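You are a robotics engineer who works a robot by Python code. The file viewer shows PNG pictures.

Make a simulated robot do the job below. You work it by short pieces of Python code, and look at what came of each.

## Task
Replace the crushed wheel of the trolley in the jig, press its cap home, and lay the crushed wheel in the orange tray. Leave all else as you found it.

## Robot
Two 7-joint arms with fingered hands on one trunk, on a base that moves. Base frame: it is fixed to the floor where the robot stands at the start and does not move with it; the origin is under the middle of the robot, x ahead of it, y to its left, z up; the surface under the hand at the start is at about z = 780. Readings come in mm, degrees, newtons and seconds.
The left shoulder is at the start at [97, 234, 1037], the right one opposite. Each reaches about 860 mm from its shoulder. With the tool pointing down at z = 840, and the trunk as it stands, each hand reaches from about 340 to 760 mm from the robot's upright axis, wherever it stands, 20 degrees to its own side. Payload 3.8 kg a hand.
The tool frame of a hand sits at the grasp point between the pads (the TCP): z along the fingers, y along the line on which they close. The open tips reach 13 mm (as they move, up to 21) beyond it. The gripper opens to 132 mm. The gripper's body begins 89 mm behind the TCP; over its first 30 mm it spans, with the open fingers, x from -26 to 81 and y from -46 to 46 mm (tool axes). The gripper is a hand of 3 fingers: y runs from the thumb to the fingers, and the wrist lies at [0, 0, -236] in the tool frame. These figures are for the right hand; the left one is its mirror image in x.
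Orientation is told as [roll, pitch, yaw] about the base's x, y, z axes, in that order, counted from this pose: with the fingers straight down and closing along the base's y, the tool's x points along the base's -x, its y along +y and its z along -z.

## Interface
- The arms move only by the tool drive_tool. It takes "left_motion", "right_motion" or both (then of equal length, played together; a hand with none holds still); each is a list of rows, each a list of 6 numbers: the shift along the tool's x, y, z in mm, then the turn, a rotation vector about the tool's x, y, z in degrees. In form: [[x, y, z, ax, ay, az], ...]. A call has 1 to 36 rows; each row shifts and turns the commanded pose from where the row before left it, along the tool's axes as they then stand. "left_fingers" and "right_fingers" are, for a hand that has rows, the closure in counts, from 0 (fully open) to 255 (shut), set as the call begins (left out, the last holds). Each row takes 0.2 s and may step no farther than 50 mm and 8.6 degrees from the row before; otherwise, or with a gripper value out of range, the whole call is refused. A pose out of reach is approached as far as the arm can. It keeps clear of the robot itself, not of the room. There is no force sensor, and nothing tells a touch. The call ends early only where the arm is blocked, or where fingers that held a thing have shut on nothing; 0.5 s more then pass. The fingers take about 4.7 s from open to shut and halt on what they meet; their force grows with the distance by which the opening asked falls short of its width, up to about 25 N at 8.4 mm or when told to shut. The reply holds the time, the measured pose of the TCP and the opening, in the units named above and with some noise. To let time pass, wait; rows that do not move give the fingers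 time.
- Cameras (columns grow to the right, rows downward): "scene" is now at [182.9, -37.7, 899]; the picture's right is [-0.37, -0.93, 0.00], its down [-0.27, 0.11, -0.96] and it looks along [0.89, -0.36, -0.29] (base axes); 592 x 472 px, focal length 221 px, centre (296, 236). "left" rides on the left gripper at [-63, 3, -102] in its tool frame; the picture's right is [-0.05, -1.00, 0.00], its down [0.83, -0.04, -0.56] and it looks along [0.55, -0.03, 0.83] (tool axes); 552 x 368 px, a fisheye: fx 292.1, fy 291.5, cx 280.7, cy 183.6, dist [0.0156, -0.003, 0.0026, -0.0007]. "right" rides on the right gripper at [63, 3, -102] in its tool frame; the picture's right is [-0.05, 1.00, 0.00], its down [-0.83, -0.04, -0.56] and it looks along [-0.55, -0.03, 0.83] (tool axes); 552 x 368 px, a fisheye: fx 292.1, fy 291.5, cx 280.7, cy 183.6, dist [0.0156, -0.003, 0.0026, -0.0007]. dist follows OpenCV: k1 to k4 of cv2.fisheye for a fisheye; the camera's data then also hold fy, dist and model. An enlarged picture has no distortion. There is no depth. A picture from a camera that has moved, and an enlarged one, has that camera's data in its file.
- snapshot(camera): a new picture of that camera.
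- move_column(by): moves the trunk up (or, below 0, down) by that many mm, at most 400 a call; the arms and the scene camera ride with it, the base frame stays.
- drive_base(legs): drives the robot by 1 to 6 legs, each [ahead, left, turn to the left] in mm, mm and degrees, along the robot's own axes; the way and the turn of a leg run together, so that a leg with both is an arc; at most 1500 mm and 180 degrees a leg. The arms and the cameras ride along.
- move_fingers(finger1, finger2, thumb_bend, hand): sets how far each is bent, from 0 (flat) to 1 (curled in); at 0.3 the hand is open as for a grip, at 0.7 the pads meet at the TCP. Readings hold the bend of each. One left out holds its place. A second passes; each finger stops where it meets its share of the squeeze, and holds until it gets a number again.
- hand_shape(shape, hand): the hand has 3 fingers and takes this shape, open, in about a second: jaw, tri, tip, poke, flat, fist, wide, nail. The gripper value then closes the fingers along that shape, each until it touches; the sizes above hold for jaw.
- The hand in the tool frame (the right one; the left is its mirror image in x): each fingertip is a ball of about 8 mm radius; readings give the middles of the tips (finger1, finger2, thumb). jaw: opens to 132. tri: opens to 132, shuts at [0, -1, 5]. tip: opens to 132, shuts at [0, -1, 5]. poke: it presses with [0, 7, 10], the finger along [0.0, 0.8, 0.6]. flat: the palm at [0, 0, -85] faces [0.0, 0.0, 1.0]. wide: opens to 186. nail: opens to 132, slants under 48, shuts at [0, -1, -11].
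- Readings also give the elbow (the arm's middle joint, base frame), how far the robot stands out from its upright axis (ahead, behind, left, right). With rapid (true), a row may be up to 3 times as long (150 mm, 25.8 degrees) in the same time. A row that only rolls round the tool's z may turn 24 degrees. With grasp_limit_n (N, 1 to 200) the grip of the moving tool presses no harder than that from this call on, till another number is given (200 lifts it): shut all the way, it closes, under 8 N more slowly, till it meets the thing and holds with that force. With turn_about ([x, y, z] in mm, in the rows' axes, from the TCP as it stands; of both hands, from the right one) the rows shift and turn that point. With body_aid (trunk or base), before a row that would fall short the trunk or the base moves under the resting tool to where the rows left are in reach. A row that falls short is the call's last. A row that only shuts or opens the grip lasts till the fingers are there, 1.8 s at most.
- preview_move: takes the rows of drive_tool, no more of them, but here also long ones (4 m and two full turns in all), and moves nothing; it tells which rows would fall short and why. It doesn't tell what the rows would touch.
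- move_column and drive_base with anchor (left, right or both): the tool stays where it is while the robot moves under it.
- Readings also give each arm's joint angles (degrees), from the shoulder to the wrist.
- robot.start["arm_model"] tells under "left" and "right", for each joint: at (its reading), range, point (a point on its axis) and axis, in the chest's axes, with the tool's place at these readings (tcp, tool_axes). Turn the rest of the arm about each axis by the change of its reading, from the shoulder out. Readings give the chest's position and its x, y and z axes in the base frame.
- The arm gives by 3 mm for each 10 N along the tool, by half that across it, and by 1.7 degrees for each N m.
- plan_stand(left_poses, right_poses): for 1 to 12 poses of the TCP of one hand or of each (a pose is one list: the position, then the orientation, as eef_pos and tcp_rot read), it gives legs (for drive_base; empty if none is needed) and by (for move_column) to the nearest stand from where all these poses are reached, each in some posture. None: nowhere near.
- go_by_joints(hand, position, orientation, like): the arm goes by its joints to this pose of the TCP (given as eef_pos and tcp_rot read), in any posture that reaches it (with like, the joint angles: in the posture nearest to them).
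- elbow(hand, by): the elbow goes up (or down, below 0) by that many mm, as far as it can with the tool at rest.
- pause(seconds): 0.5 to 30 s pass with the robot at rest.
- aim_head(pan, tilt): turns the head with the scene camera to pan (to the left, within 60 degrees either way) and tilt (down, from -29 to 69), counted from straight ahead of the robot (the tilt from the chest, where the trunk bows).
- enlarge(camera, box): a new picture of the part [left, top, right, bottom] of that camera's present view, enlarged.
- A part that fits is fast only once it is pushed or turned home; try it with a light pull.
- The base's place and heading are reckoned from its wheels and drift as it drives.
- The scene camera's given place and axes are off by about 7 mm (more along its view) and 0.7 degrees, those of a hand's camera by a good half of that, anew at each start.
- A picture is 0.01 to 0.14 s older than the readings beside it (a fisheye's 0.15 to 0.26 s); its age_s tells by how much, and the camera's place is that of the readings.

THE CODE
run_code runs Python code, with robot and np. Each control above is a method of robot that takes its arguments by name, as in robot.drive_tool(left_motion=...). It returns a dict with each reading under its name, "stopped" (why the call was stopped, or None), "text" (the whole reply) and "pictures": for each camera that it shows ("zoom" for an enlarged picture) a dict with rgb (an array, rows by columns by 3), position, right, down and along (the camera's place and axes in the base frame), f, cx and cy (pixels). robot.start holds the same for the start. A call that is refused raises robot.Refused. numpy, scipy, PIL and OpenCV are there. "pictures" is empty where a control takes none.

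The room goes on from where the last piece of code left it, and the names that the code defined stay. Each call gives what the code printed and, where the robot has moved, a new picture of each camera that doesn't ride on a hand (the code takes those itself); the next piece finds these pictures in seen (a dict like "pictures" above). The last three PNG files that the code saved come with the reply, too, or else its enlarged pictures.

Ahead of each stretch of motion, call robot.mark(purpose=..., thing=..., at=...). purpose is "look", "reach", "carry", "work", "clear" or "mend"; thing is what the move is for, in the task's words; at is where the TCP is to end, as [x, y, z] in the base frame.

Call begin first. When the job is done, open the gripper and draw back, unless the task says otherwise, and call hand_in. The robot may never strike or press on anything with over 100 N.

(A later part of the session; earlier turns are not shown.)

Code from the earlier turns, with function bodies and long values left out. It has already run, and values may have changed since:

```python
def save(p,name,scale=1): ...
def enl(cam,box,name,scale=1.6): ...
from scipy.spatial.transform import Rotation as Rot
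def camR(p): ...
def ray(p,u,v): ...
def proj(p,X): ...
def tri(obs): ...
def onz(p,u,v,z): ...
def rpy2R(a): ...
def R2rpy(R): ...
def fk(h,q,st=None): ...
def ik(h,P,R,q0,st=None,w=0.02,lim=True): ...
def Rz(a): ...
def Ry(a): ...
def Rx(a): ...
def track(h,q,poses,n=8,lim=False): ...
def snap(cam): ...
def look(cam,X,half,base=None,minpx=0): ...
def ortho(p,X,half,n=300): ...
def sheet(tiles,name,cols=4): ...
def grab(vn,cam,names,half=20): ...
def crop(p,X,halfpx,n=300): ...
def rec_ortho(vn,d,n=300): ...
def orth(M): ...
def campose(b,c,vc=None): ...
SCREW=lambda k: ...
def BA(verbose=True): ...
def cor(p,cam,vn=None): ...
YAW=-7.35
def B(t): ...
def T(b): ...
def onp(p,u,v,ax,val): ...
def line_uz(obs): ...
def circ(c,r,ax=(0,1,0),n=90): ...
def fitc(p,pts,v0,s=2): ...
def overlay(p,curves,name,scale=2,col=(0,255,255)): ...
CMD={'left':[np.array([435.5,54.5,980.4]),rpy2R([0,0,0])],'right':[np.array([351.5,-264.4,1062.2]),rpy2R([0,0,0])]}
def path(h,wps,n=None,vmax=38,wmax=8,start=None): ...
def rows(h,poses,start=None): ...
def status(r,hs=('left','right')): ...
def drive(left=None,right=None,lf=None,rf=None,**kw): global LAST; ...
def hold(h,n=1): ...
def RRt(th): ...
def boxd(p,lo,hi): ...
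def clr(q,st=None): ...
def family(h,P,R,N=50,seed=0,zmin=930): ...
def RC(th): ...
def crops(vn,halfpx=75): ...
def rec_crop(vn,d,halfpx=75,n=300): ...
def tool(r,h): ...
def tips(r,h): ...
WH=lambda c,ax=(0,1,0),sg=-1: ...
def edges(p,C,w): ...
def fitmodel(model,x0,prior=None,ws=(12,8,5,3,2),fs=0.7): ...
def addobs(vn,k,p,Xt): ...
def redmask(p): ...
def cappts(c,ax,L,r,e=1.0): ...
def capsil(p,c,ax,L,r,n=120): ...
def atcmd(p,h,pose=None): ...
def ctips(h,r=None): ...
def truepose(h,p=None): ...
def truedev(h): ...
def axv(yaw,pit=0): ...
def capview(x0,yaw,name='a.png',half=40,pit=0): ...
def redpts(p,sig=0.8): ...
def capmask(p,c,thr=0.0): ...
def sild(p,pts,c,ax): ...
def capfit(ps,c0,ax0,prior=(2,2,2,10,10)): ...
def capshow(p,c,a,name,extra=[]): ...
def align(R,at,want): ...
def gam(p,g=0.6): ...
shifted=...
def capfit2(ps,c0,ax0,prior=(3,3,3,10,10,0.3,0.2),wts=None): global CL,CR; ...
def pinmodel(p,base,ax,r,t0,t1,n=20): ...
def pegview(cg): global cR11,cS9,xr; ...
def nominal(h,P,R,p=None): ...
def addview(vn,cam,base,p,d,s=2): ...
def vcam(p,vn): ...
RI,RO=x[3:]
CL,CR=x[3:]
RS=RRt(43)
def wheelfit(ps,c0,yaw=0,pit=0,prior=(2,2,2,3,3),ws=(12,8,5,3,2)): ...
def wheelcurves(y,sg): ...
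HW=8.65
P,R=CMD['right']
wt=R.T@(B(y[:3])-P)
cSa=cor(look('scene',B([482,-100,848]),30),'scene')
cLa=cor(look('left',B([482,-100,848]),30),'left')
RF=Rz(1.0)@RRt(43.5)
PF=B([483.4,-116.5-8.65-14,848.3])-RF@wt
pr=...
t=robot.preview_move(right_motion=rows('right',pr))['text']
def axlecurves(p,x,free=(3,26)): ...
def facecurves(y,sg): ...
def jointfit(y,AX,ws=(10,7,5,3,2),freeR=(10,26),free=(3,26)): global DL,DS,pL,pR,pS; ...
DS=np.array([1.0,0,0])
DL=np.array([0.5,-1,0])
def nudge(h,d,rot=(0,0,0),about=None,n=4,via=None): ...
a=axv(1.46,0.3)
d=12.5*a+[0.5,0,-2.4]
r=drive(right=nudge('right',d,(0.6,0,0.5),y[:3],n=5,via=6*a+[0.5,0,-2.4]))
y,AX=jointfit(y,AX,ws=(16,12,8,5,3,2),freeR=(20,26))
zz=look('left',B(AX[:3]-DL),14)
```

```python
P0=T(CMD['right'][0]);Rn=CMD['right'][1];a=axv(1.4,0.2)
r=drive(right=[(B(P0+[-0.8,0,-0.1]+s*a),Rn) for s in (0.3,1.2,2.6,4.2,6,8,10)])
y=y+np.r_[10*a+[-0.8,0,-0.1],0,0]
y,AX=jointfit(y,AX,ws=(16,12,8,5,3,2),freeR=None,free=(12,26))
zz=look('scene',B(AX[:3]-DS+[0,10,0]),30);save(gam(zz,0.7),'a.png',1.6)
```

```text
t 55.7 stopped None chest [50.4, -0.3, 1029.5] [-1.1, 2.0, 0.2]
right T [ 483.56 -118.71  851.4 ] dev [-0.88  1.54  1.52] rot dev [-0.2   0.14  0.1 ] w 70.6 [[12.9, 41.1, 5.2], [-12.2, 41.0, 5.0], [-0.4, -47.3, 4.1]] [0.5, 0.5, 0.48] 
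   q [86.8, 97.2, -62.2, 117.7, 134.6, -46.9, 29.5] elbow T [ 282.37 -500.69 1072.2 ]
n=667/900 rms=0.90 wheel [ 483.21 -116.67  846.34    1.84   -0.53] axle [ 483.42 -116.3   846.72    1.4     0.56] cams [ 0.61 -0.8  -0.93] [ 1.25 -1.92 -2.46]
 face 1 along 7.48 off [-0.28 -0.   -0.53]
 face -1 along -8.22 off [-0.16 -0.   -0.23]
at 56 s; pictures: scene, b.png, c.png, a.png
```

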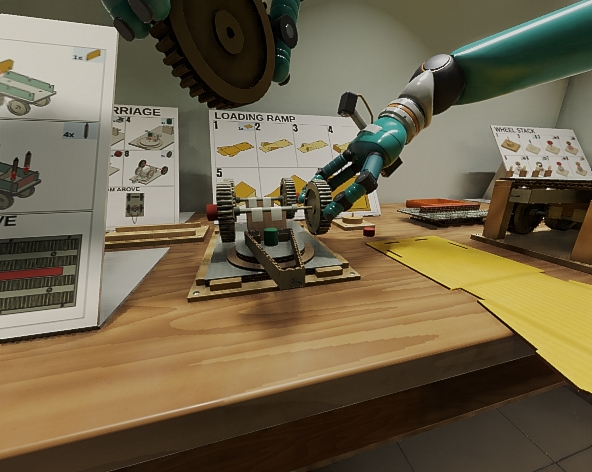

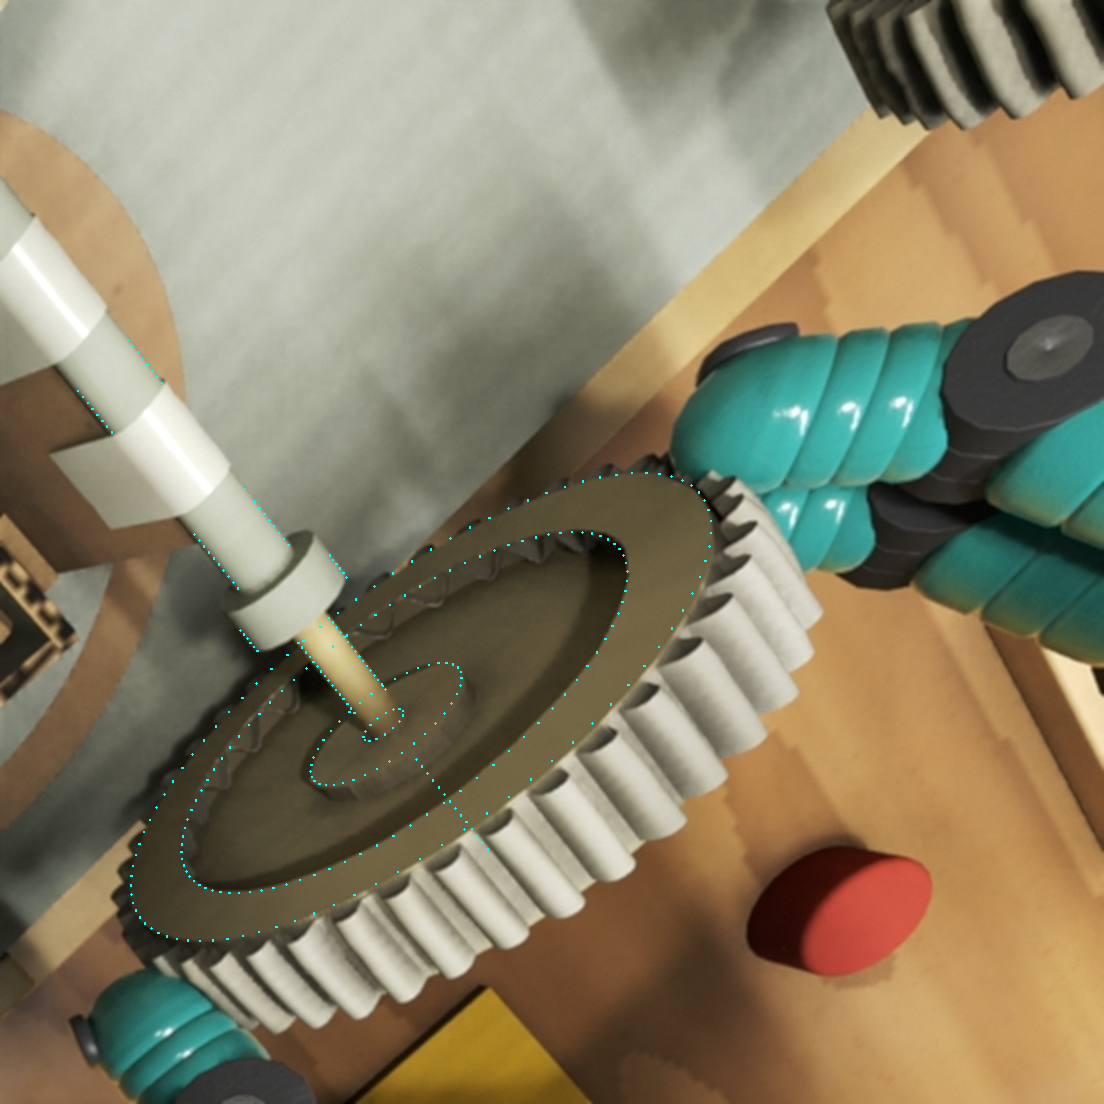

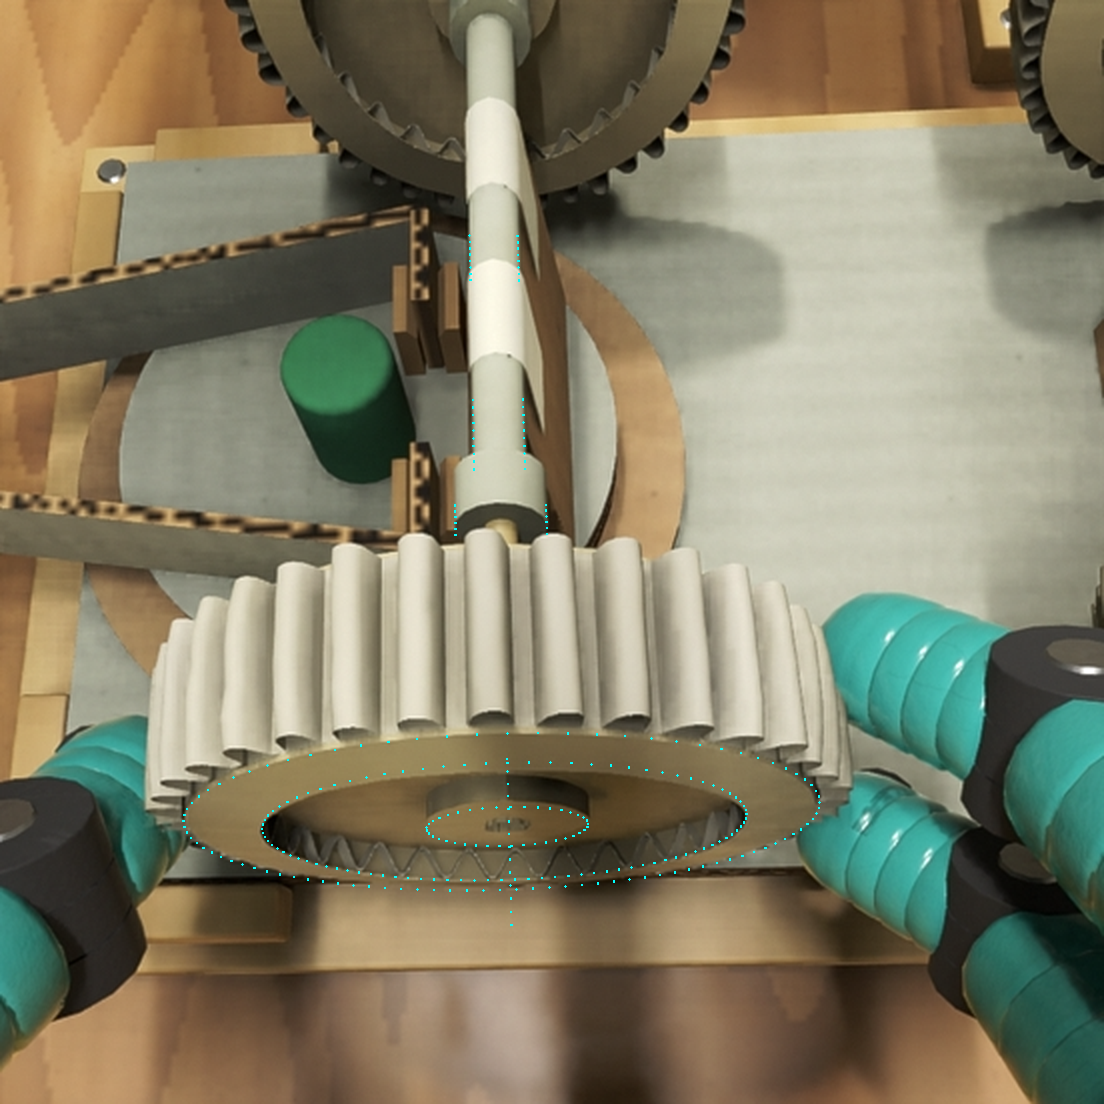

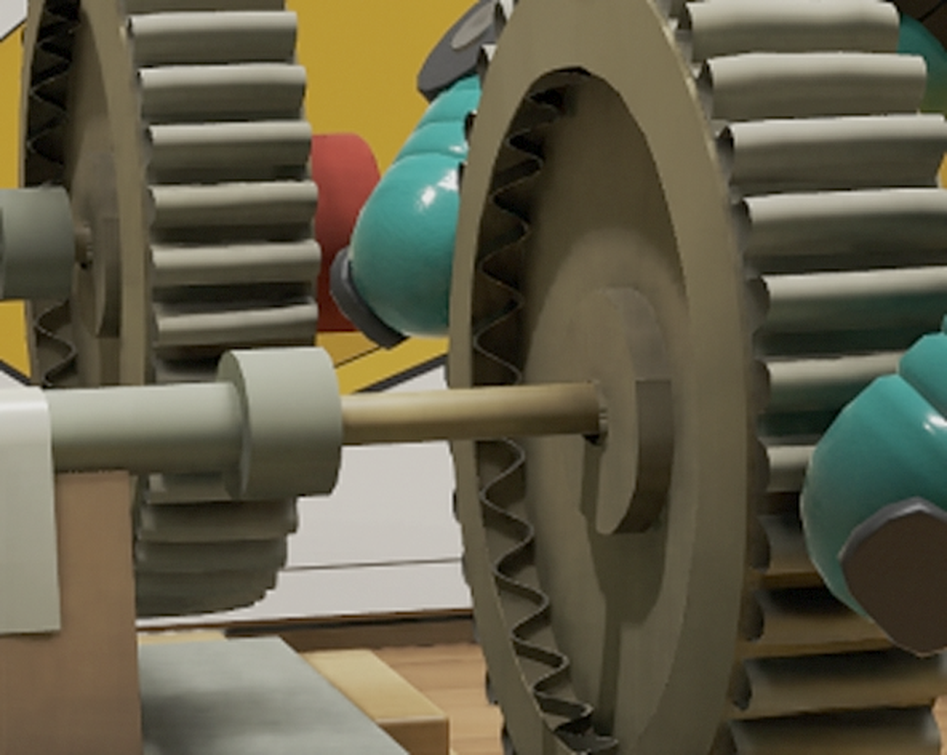

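```python
cz=cor(zz,'scene');g=onp(cz,328/1.6,421/1.6,0,482.5)[1]-onp(cz,596/1.6,412/1.6,0,483)[1];print('gap',g)
P0=T(CMD['right'][0]);s=g-0.7
r=drive(right=path('right',[(B(P0+s*a+[0.1,0,0.2]),Rn)],n=9))
y=y+np.r_[s*a+[0.1,0,0.2],0,0]
zz=look('scene',B([483,-100,848]),45);save(gam(zz,0.7),'a.png',2)
zq=look('right',B([483,-105,848]),50);save(zq,'b.png',2)
```

```text
gap 22.000778032571276
t 57.7 stopped None chest [50.5, -0.5, 1029.5] [-1.1, 2.0, 0.2]
right T [484.31 -98.75 850.4 ] dev [0.29 0.2  0.24] rot dev [-0.2   0.14  0.1 ] w 70.6 [[12.9, 41.1, 5.2], [-12.2, 41.0, 5.0], [-0.4, -47.3, 4.1]] [0.5, 0.5, 0.48] 
   q [88.5, 94.1, -62.3, 118.3, 130.5, -45.9, 34.8] elbow T [ 294.83 -492.53 1062.2 ]
at 58 s; pictures: scene, a.png, b.png
```

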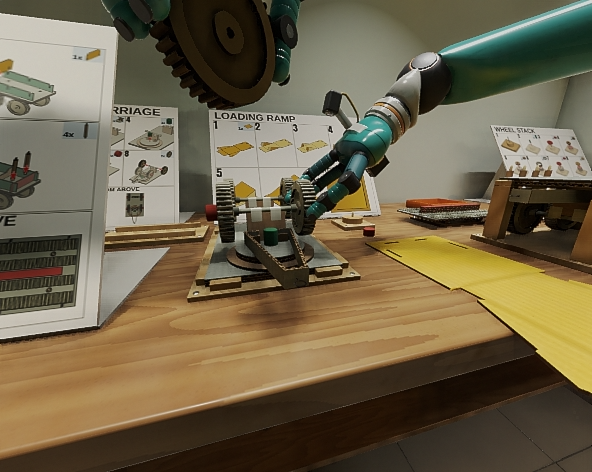

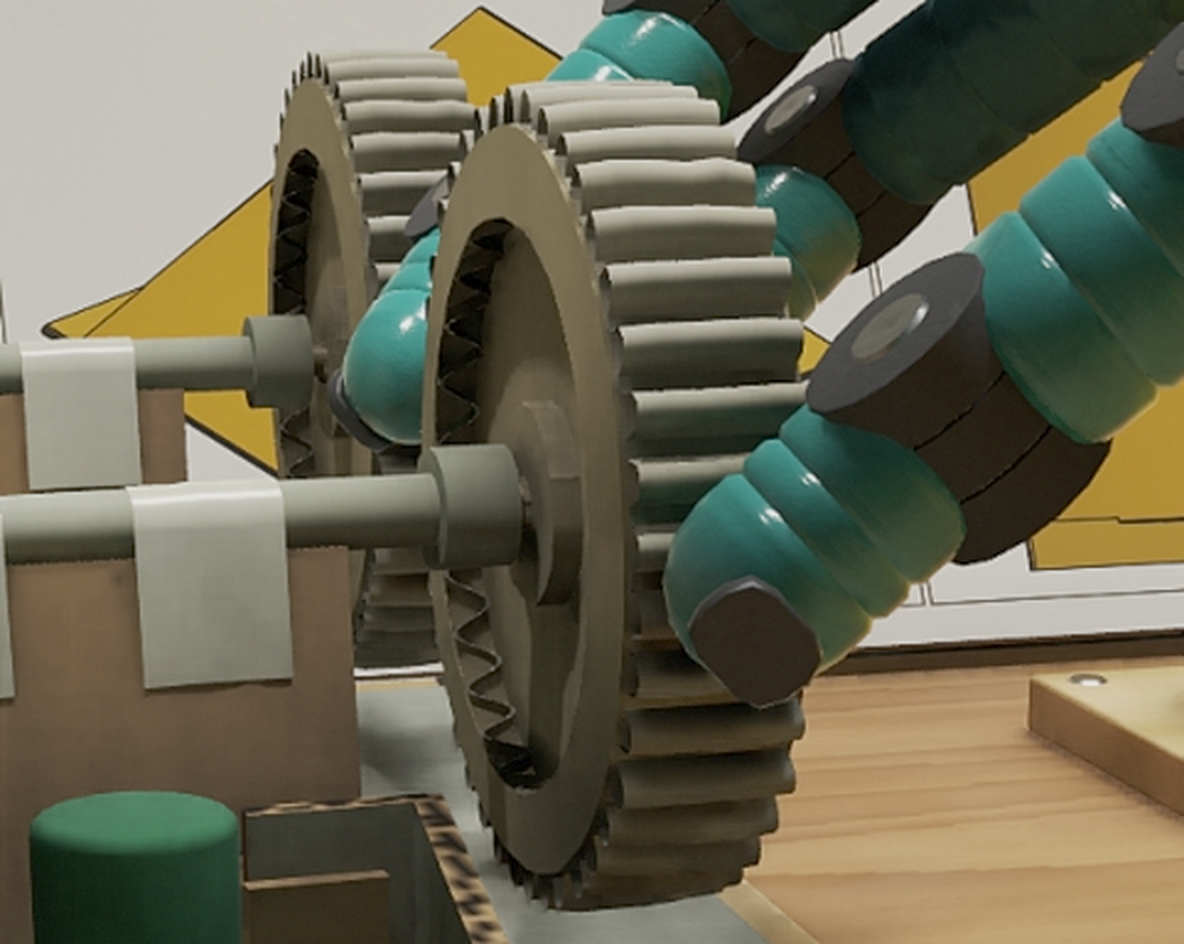

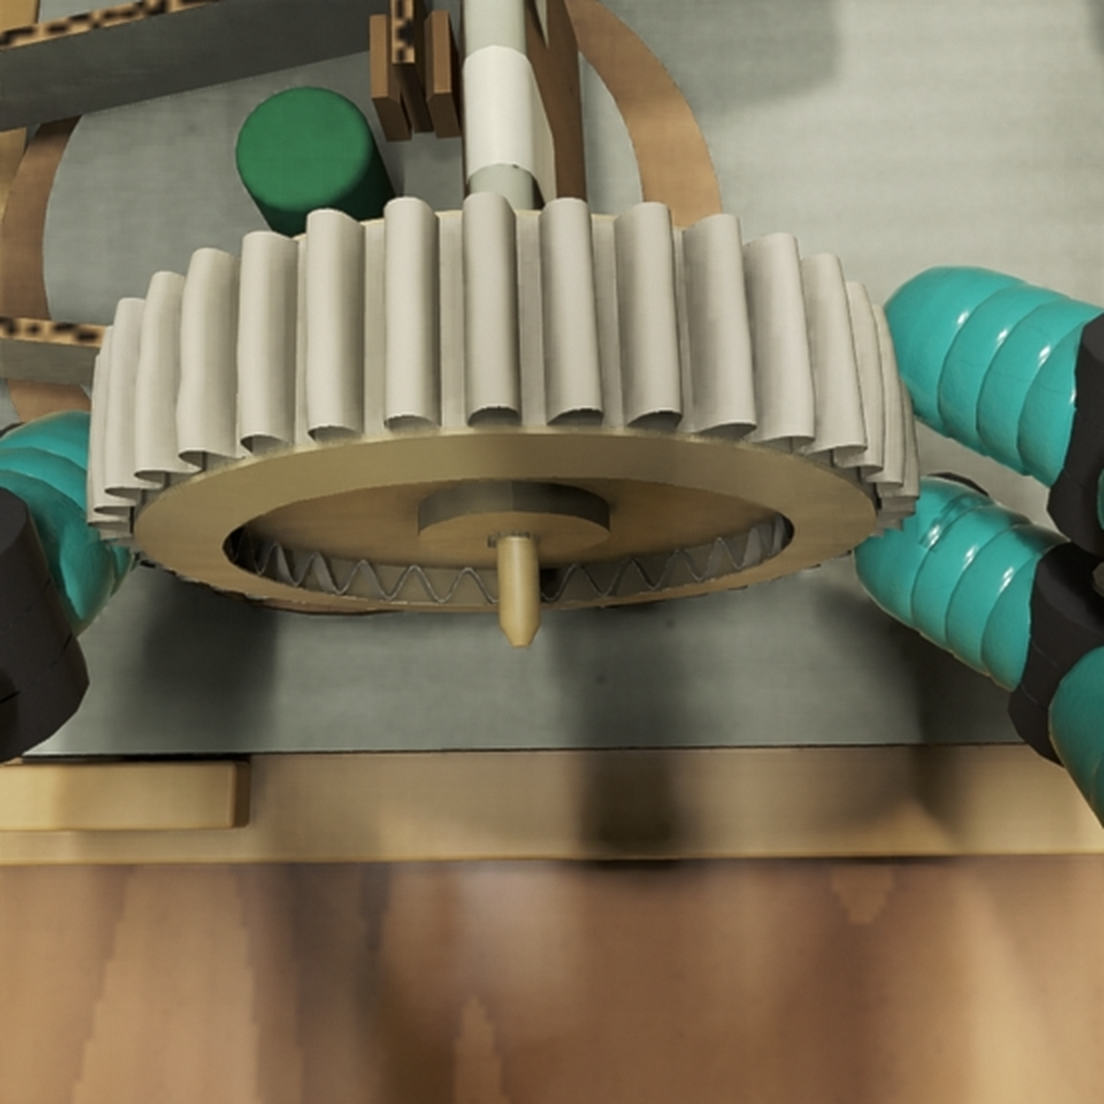

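```python
pc1=cor(look('scene',B([540,-240,787]),25),'scene');pc2=shifted(atcmd(look('left',B([540,-240,787]),30),'left'),DL-DS)
CP=onp(pc1,*np.mean([capmask(pc1,[540,-240,787])[0].min(0),capmask(pc1,[540,-240,787])[0].max(0)],0),0,540.5);print(CP)
CP=np.array([CP[0],CP[1],786.4])
P,R=CMD['right']
robot.mark(purpose='clear',thing='new wheel',at=[float(x) for x in P-R@[0,0,60]])
r=drive(right=hold('right',1),rf=62)
RP=rpy2R([-20,0,YAW+12]);ct=np.array([0,-19.5,5.0]);PH=B(CP+[0,0,34])-RP@ct
pr=path('right',[(P+B([0,-62,40]),R),(B([515,-215,900]),rpy2R([-8,22,-45])),(PH+B([0,0,30]),RP),(PH,RP)])
t=robot.preview_move(right_motion=rows('right',pr))['text'];print(t)
for p,R_ in pr[::2]: print(T(p).round(0),T(p+np.array([[12,58,5],[0,-58,5]])@R_.T).round(0).tolist())
save(look('right',B([483,-105,848]),70),'a.png',1.6)
```

```text
[ 540.5  -241.41  785.11]
t 59.3 stopped None chest [50.5, -0.3, 1029.4] [-1.1, 2.0, 0.2]
right T [484.15 -98.27 850.  ] dev [ 0.13  0.68 -0.16] rot dev [-0.2   0.14  0.1 ] w 98.5 [[11.9, 58.5, 4.9], [-12.7, 58.5, 5.1], [0.4, -59.6, 4.8]] [0.4, 0.4, 0.41] 
   q [88.5, 94.0, -62.3, 118.3, 130.5, -45.8, 34.9] elbow T [ 294.83 -492.53 1062.2 ]
every row is in reach
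right fingertips at the last pose, as now bent (base frame): [[487.0, -237.0, 794.0], [511.0, -235.0, 794.0], [508.0, -345.0, 835.0]]
[ 484. -106.  854.] [[542.0, -92.0, 860.0], [426.0, -104.0, 851.0]]
[ 488. -151.  881.] [[544.0, -132.0, 886.0], [430.0, -156.0, 877.0]]
[ 495. -180.  893.] [[545.0, -147.0, 896.0], [440.0, -198.0, 889.0]]
[ 503. -194.  896.] [[543.0, -150.0, 896.0], [454.0, -225.0, 893.0]]
[ 510. -205.  895.] [[539.0, -153.0, 891.0], [470.0, -247.0, 894.0]]
[ 517. -213.  889.] [[533.0, -156.0, 881.0], [488.0, -263.0, 891.0]]
[ 523. -217.  879.] [[527.0, -159.0, 867.0], [507.0, -273.0, 885.0]]
[ 529. -219.  865.] [[520.0, -163.0, 848.0], [525.0, -277.0, 874.0]]
[ 534. -221.  843.] [[515.0, -170.0, 821.0], [542.0, -277.0, 857.0]]
[ 536. -222.  818.] [[514.0, -173.0, 794.0], [548.0, -277.0, 834.0]]
at 59 s; pictures: scene, a.png
```

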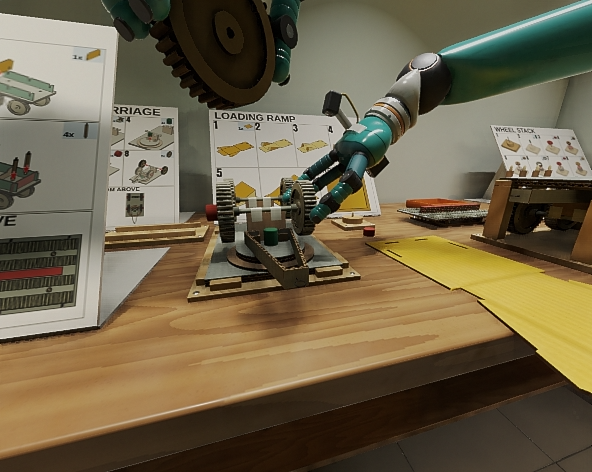

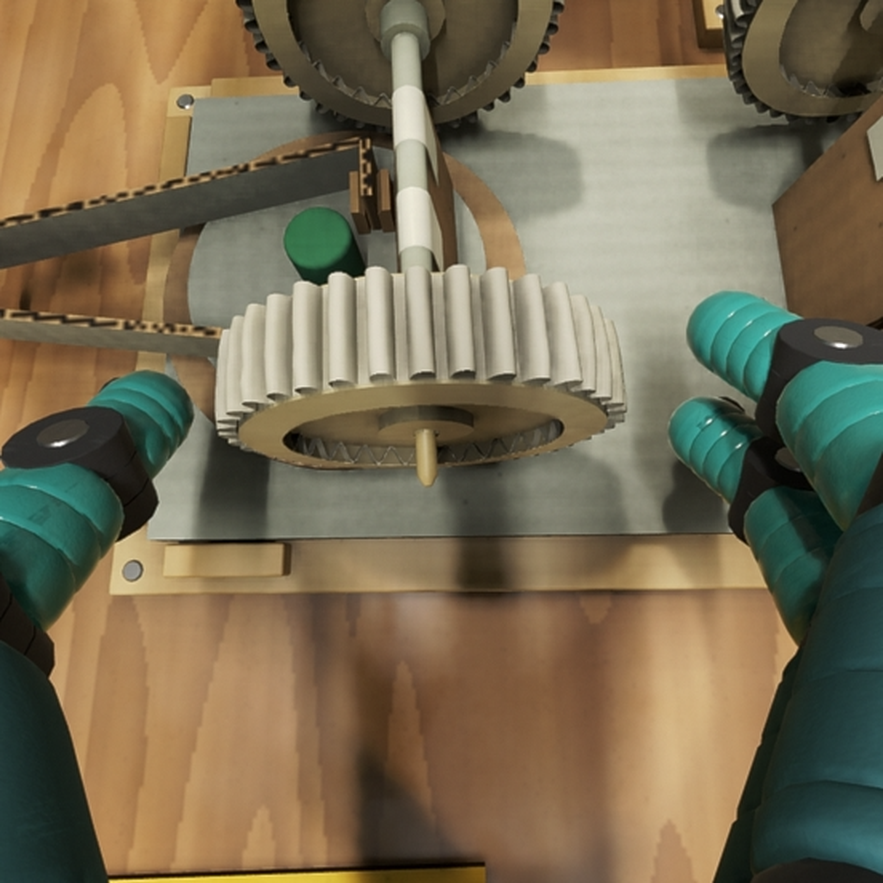

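```python
p1=path('right',[(P+B([0,-40,28]),R),(B([492,-172,890]),rpy2R([-2,38,-80]))])
r=drive(right=p1)
PH=B(CP+[0,2.5,20])-RP@ct
robot.mark(purpose='reach',thing='cap',at=[float(x) for x in B(CP)-RP@ct])
r=robot.move_fingers(finger1=0.77,finger2=0.77,thumb_bend=0.49,hand='right')
pr=path('right',[(B([515,-212,895]),rpy2R([-10,18,-38])),(PH+B([0,0,35]),RP),(PH,RP)])
t=robot.preview_move(right_motion=rows('right',pr))['text'];print(t)
if t.startswith('every row'):
    r=drive(right=pr+[pr[-1]])
    cR15=atcmd(look('right',B(CP+[0,0,10]),45),'right');c,a_=capfit([cR15],CP,[0,0,-1.],prior=(2,2,0.3,0.1,0.1));print(ctips('right'))
    o=T(cR15['position']);capshow(cR15,c,a_,'a.png',[circ(t,8,t-o,40) for t in ctips('right')])
    cS15=cor(look('scene',B(CP+[0,0,14]),40),'scene');o=T(cS15['position']);capshow(cS15,c,a_,'b.png',[circ(t,8,t-o,40) for t in ctips('right')])
```

```text
t 60.8 stopped None chest [50.4, -0.3, 1029.5] [-1.1, 2.0, 0.2]
right T [ 490.71 -171.03  891.5 ] dev [-1.29  0.97  1.5 ] rot dev [-0.12  0.05  0.16] w 98.3 [[11.9, 58.5, 4.9], [-12.7, 58.5, 5.1], [0.4, -59.6, 4.8]] [0.4, 0.4, 0.41] 
   q [93.6, 93.1, -57.4, 103.7, 134.1, -76.8, 20.2] elbow T [ 303.67 -487.56 1069.2 ]
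every row is in reach
right fingertips at the last pose, as now bent (base frame): [[490.0, -270.0, 797.0], [514.0, -268.0, 797.0], [507.0, -328.0, 816.0]]
t 65.7 stopped None chest [50.6, -0.3, 1028.7] [-1.1, 2.0, 0.2]
right T [ 536.02 -219.03  804.8 ] dev [-0.31  0.29  0.37] rot dev [-0.14  0.18 -0.15] w 27.6 [[12.1, -4.0, -3.9], [-12.0, -3.7, -3.7], [-0.4, -44.7, 3.9]] [0.77, 0.77, 0.49] 
   q [110.5, 73.4, -78.2, 110.7, 83.2, -99.7, -32.3] elbow T [ 389.23 -405.94 1062.2 ]
capfit [ 543.16 -242.36  781.51] axis [0.0, 0.001, -1.0] rms 1.24 [232]
[[ 525.   -224.2   809.46]
 [ 548.53 -218.98  809.17]
 [ 545.74 -261.62  816.05]]
at 66 s; pictures: scene, a.png, b.png
```

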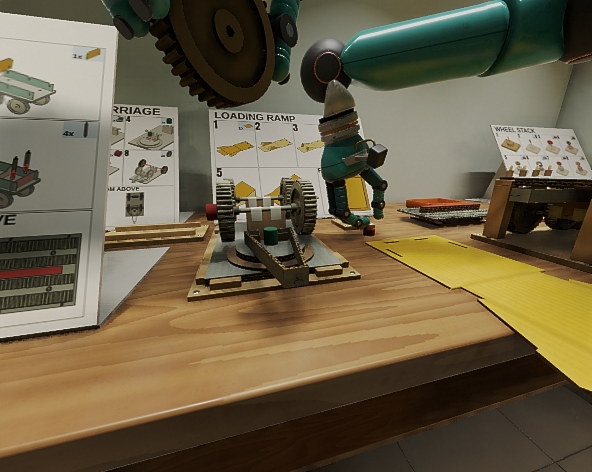

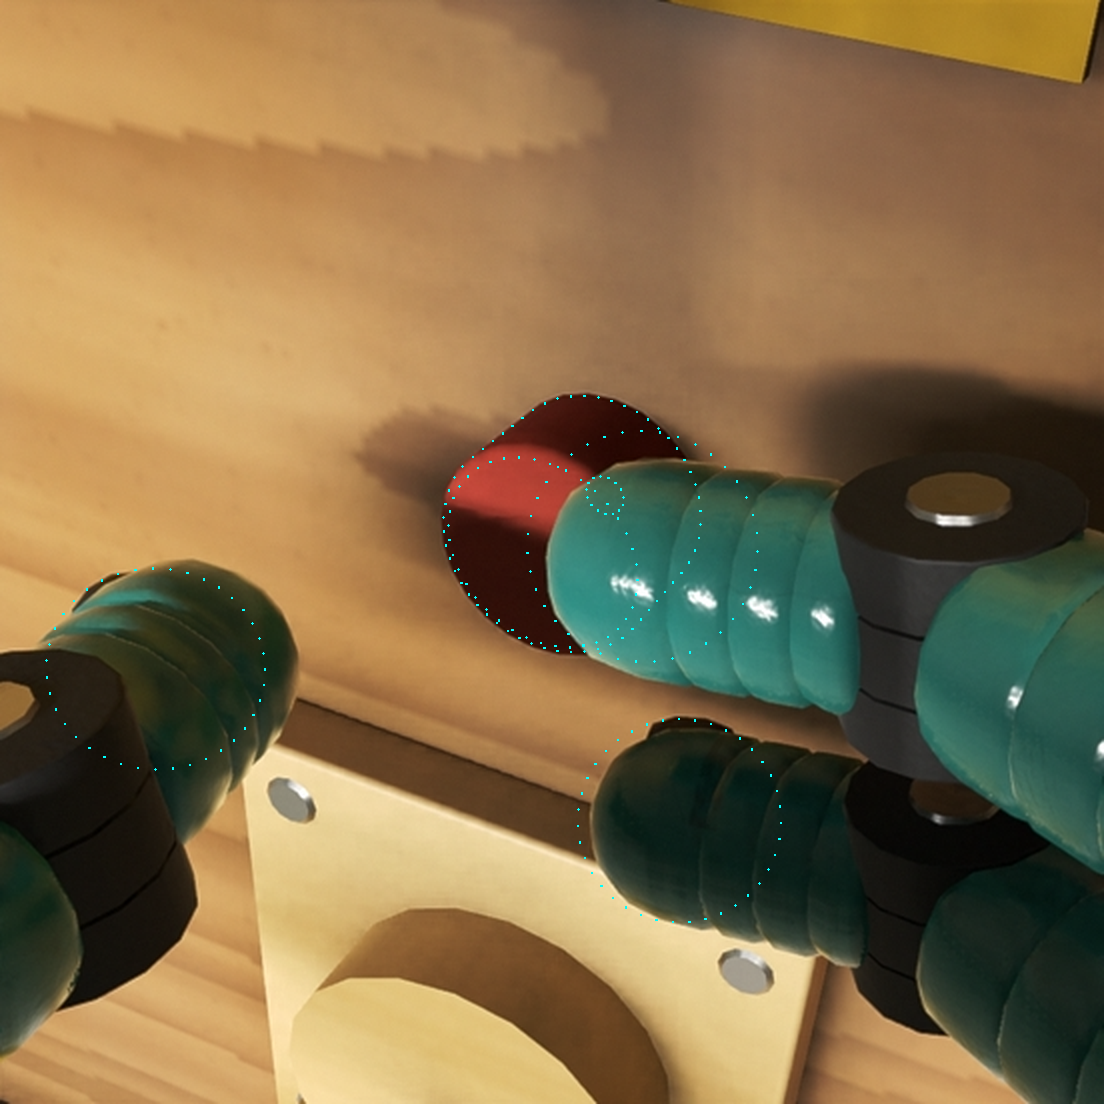

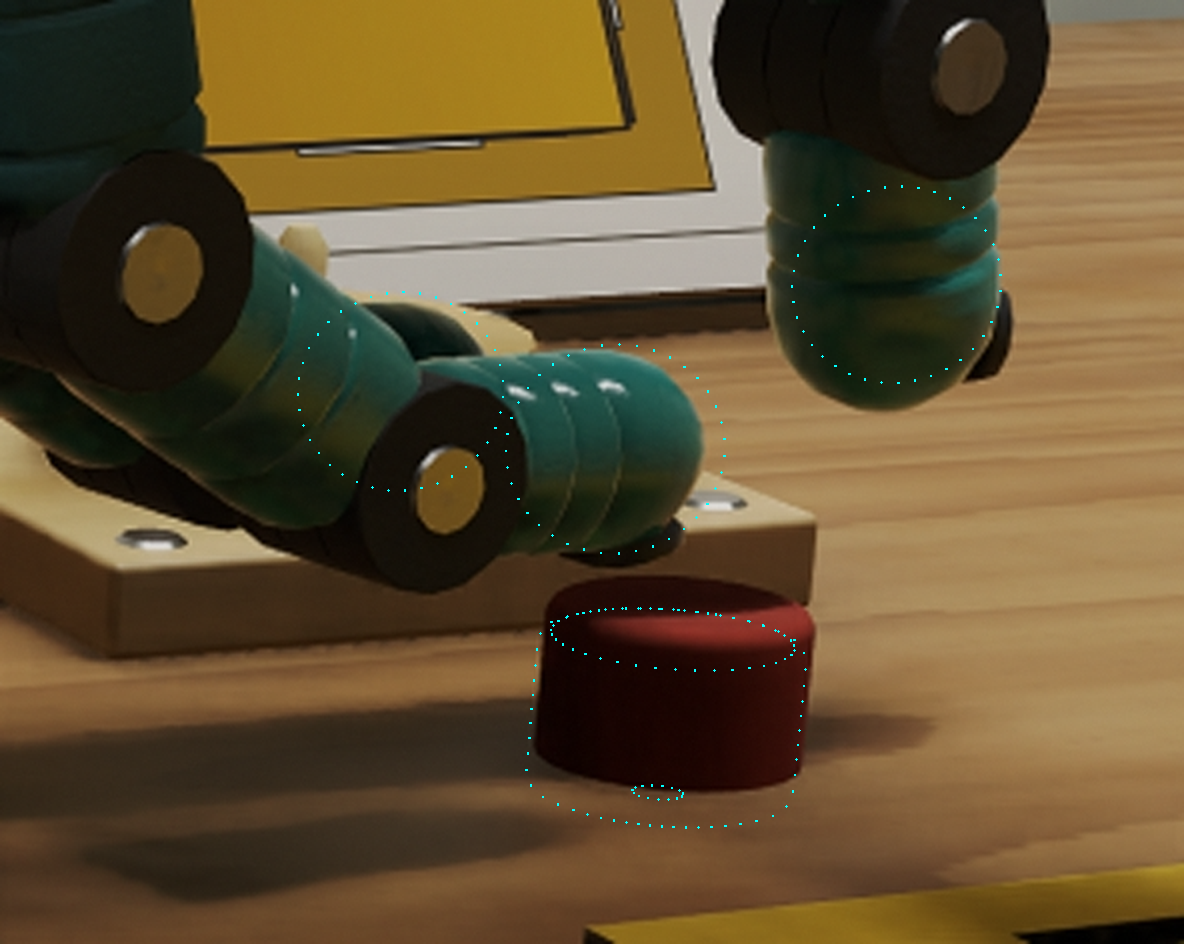

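```python
x,i=fitmodel(lambda x:[(p,capsil(p,x[:3],(0,0,-1),CL,CR)) for p in (cR15,shifted(cS15,x[3:6]))],[541,-241.8,785.5,0,0,0],prior=[3,3,3,0.15,0.15,0.15],ws=(12,8,5,3,2));print(x,i)
CP=x[:3].copy()
n=Rz(12)@[0,1.,0]
tipm=np.array([0,-3.2,-3.8])
PGc=B(np.r_[(CP+15.6*n)[:2],CP[2]-CL/2+9.9])-RP@tipm;print(T(PGc))
r=drive(right=path('right',[(PGc+B(2.5*n+[0,0,6]),RP),(PGc+B(2*n),RP),(PGc,RP)],n=6)+[(PGc,RP)])
def capboth(cg,ag=(0,0,-1.),half=34,free=False):
    global cR15,cS15
    cR15=atcmd(look('right',B(cg),half+6),'right');cS15=cor(look('scene',B(cg),half),'scene')
    ag=np.array(ag,float);e1=np.cross(ag,[1,0,0]);e1/=np.linalg.norm(e1);e2=np.cross(ag,e1)
    A=lambda x:(lambda v:v/np.linalg.norm(v))(ag+np.radians(x[6])*e1+np.radians(x[7])*e2)
    s=5 if free else 0.05
    x,i=fitmodel(lambda x:[(p,capsil(p,x[:3],A(x),CL,CR)) for p in (cR15,shifted(cS15,x[3:6]))],np.r_[cg,0,0,0,0,0],prior=[2,2,2,0.2,0.2,0.2,s,s],ws=(14,10,7,5,3,2));print(x,i,A(x).round(3).tolist());print(ctips('right'))
    capshow(gam(cR15,0.7),x[:3],A(x),'a.png');capshow(gam(shifted(cS15,x[3:6]),0.7),x[:3],A(x),'b.png');return x[:3],A(x)
c,a_=capboth(CP)
```

```text
[ 542.09 -241.53  783.23   -3.08    2.63   -0.51] n=208/240 rms=1.92
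[ 538.49 -224.6   781.85]
t 67.1 stopped None chest [50.6, -0.3, 1028.7] [-1.1, 2.0, 0.2]
right T [ 537.62 -225.17  783.  ] dev [-0.86 -0.57  1.15] rot dev [-0.14  0.18 -0.25] w 27.6 [[12.1, -4.0, -3.9], [-12.0, -3.7, -3.7], [-0.4, -44.7, 3.9]] [0.77, 0.77, 0.49] 
   q [108.0, 73.3, -78.9, 110.4, 81.0, -97.5, -32.5] elbow T [ 389.87 -408.58 1053.6 ]
[ 543.09 -242.11  782.92   -0.04    0.99   -1.42   -0.      0.  ] n=179/240 rms=0.85 [-0.0, 0.0, -1.0]
[[ 527.16 -229.49  786.88]
 [ 550.68 -224.27  786.59]
 [ 547.89 -266.91  793.47]]
at 67 s; pictures: scene, a.png, b.png
```

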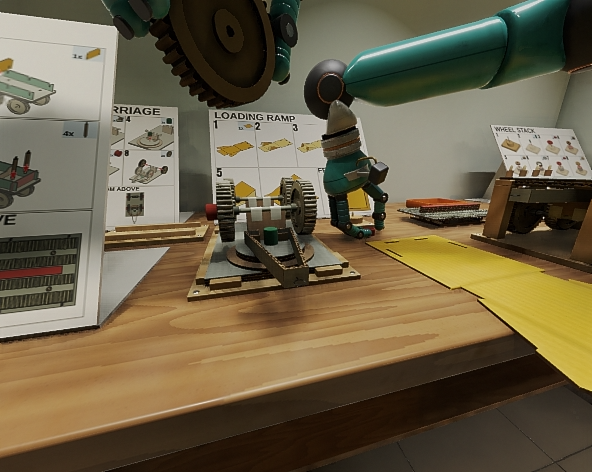

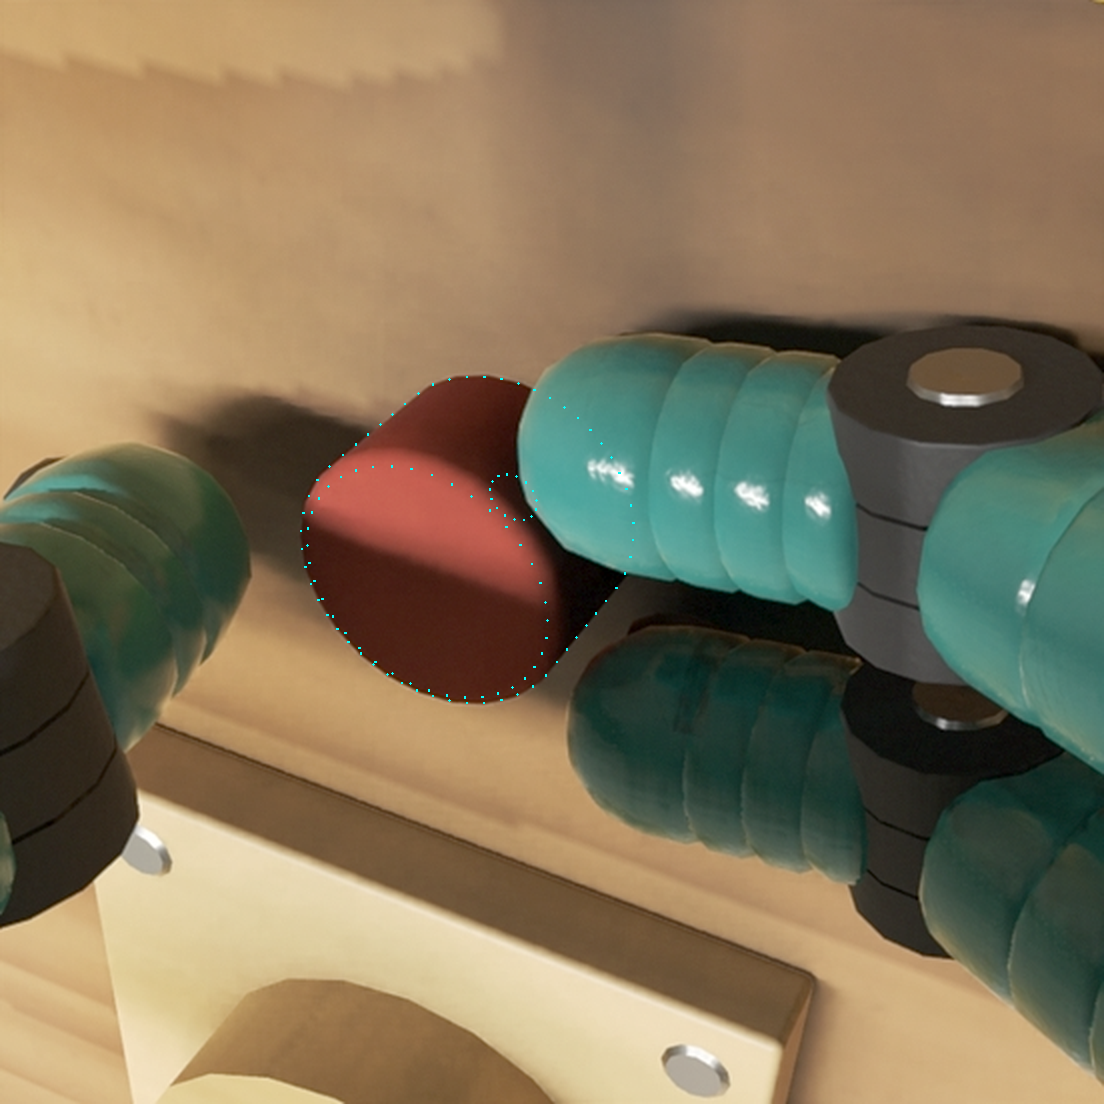

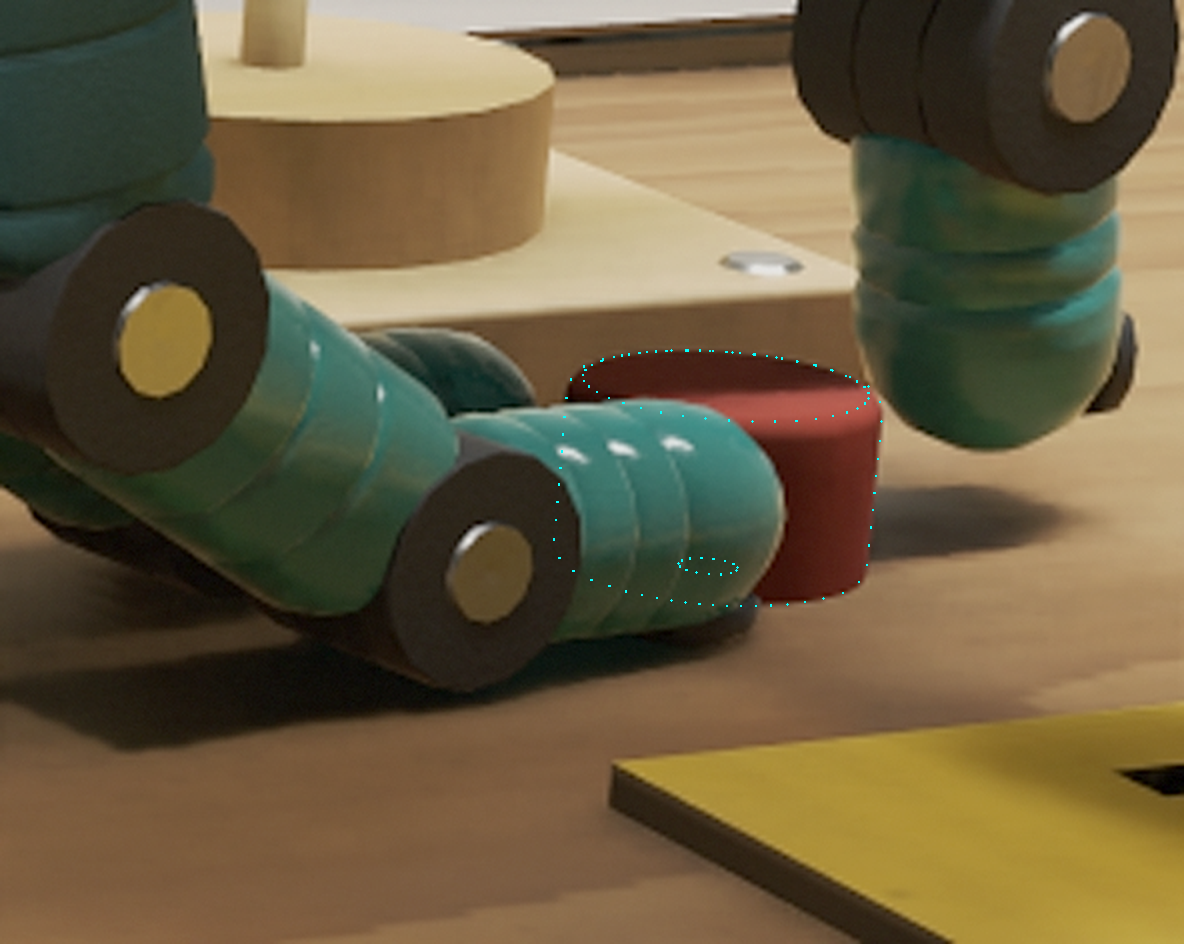

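```python
piv=T(CMD['right'][0]+RP@tipm);e=Rz(12)@[1.,0,0]
r=drive(right=nudge('right',-1.2*n+0.8*e+[0,0,-0.2],5*e,piv,n=3))
r=robot.move_fingers(thumb_bend=0.595,hand='right');LAST=r;status(r,['right'])
c,a_=capboth(c,free=True)
P,R=CMD['right'];print(R.T@(B(c)-P),(R.T@B(a_)).round(3).tolist())
```

```text
t 68.1 stopped None chest [50.6, -0.3, 1028.7] [-1.1, 2.0, 0.2]
right T [ 538.69 -224.83  783.1 ] dev [-0.75  0.38  1.28] rot dev [ 0.22 -0.06  0.05] w 27.5 [[12.1, -4.0, -3.9], [-12.0, -3.7, -3.7], [-0.4, -44.7, 3.9]] [0.77, 0.77, 0.49] 
   q [106.6, 76.2, -77.0, 110.1, 83.5, -93.4, -35.8] elbow T [ 377.19 -422.82 1056.3 ]
t 69.3 stopped None chest [50.3, -0.3, 1028.7] [-1.1, 2.0, 0.2]
right T [ 539.4  -224.84  785.6 ] dev [-0.04  0.37  3.78] rot dev [-0.08 -0.12  0.05] w 16.9 [[12.1, -1.0, -1.5], [-11.6, -3.2, -3.1], [-0.2, -28.1, 5.0]] [0.75, 0.76, 0.59] 
   q [106.8, 76.2, -76.9, 110.1, 83.4, -93.8, -35.8] elbow T [ 377.99 -423.52 1054.7 ]
[ 538.33 -237.39  788.05    3.26   -0.01    1.98    7.77   15.79] n=122/240 rms=1.95 [-0.263, -0.13, -0.956]
[[ 527.72 -228.3   783.52]
 [ 551.26 -225.04  785.64]
 [ 545.54 -252.99  784.26]]
[  3.61 -12.89  -3.  ] [0.285, 0.178, 0.942]
at 69 s; pictures: scene, a.png, b.png
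```

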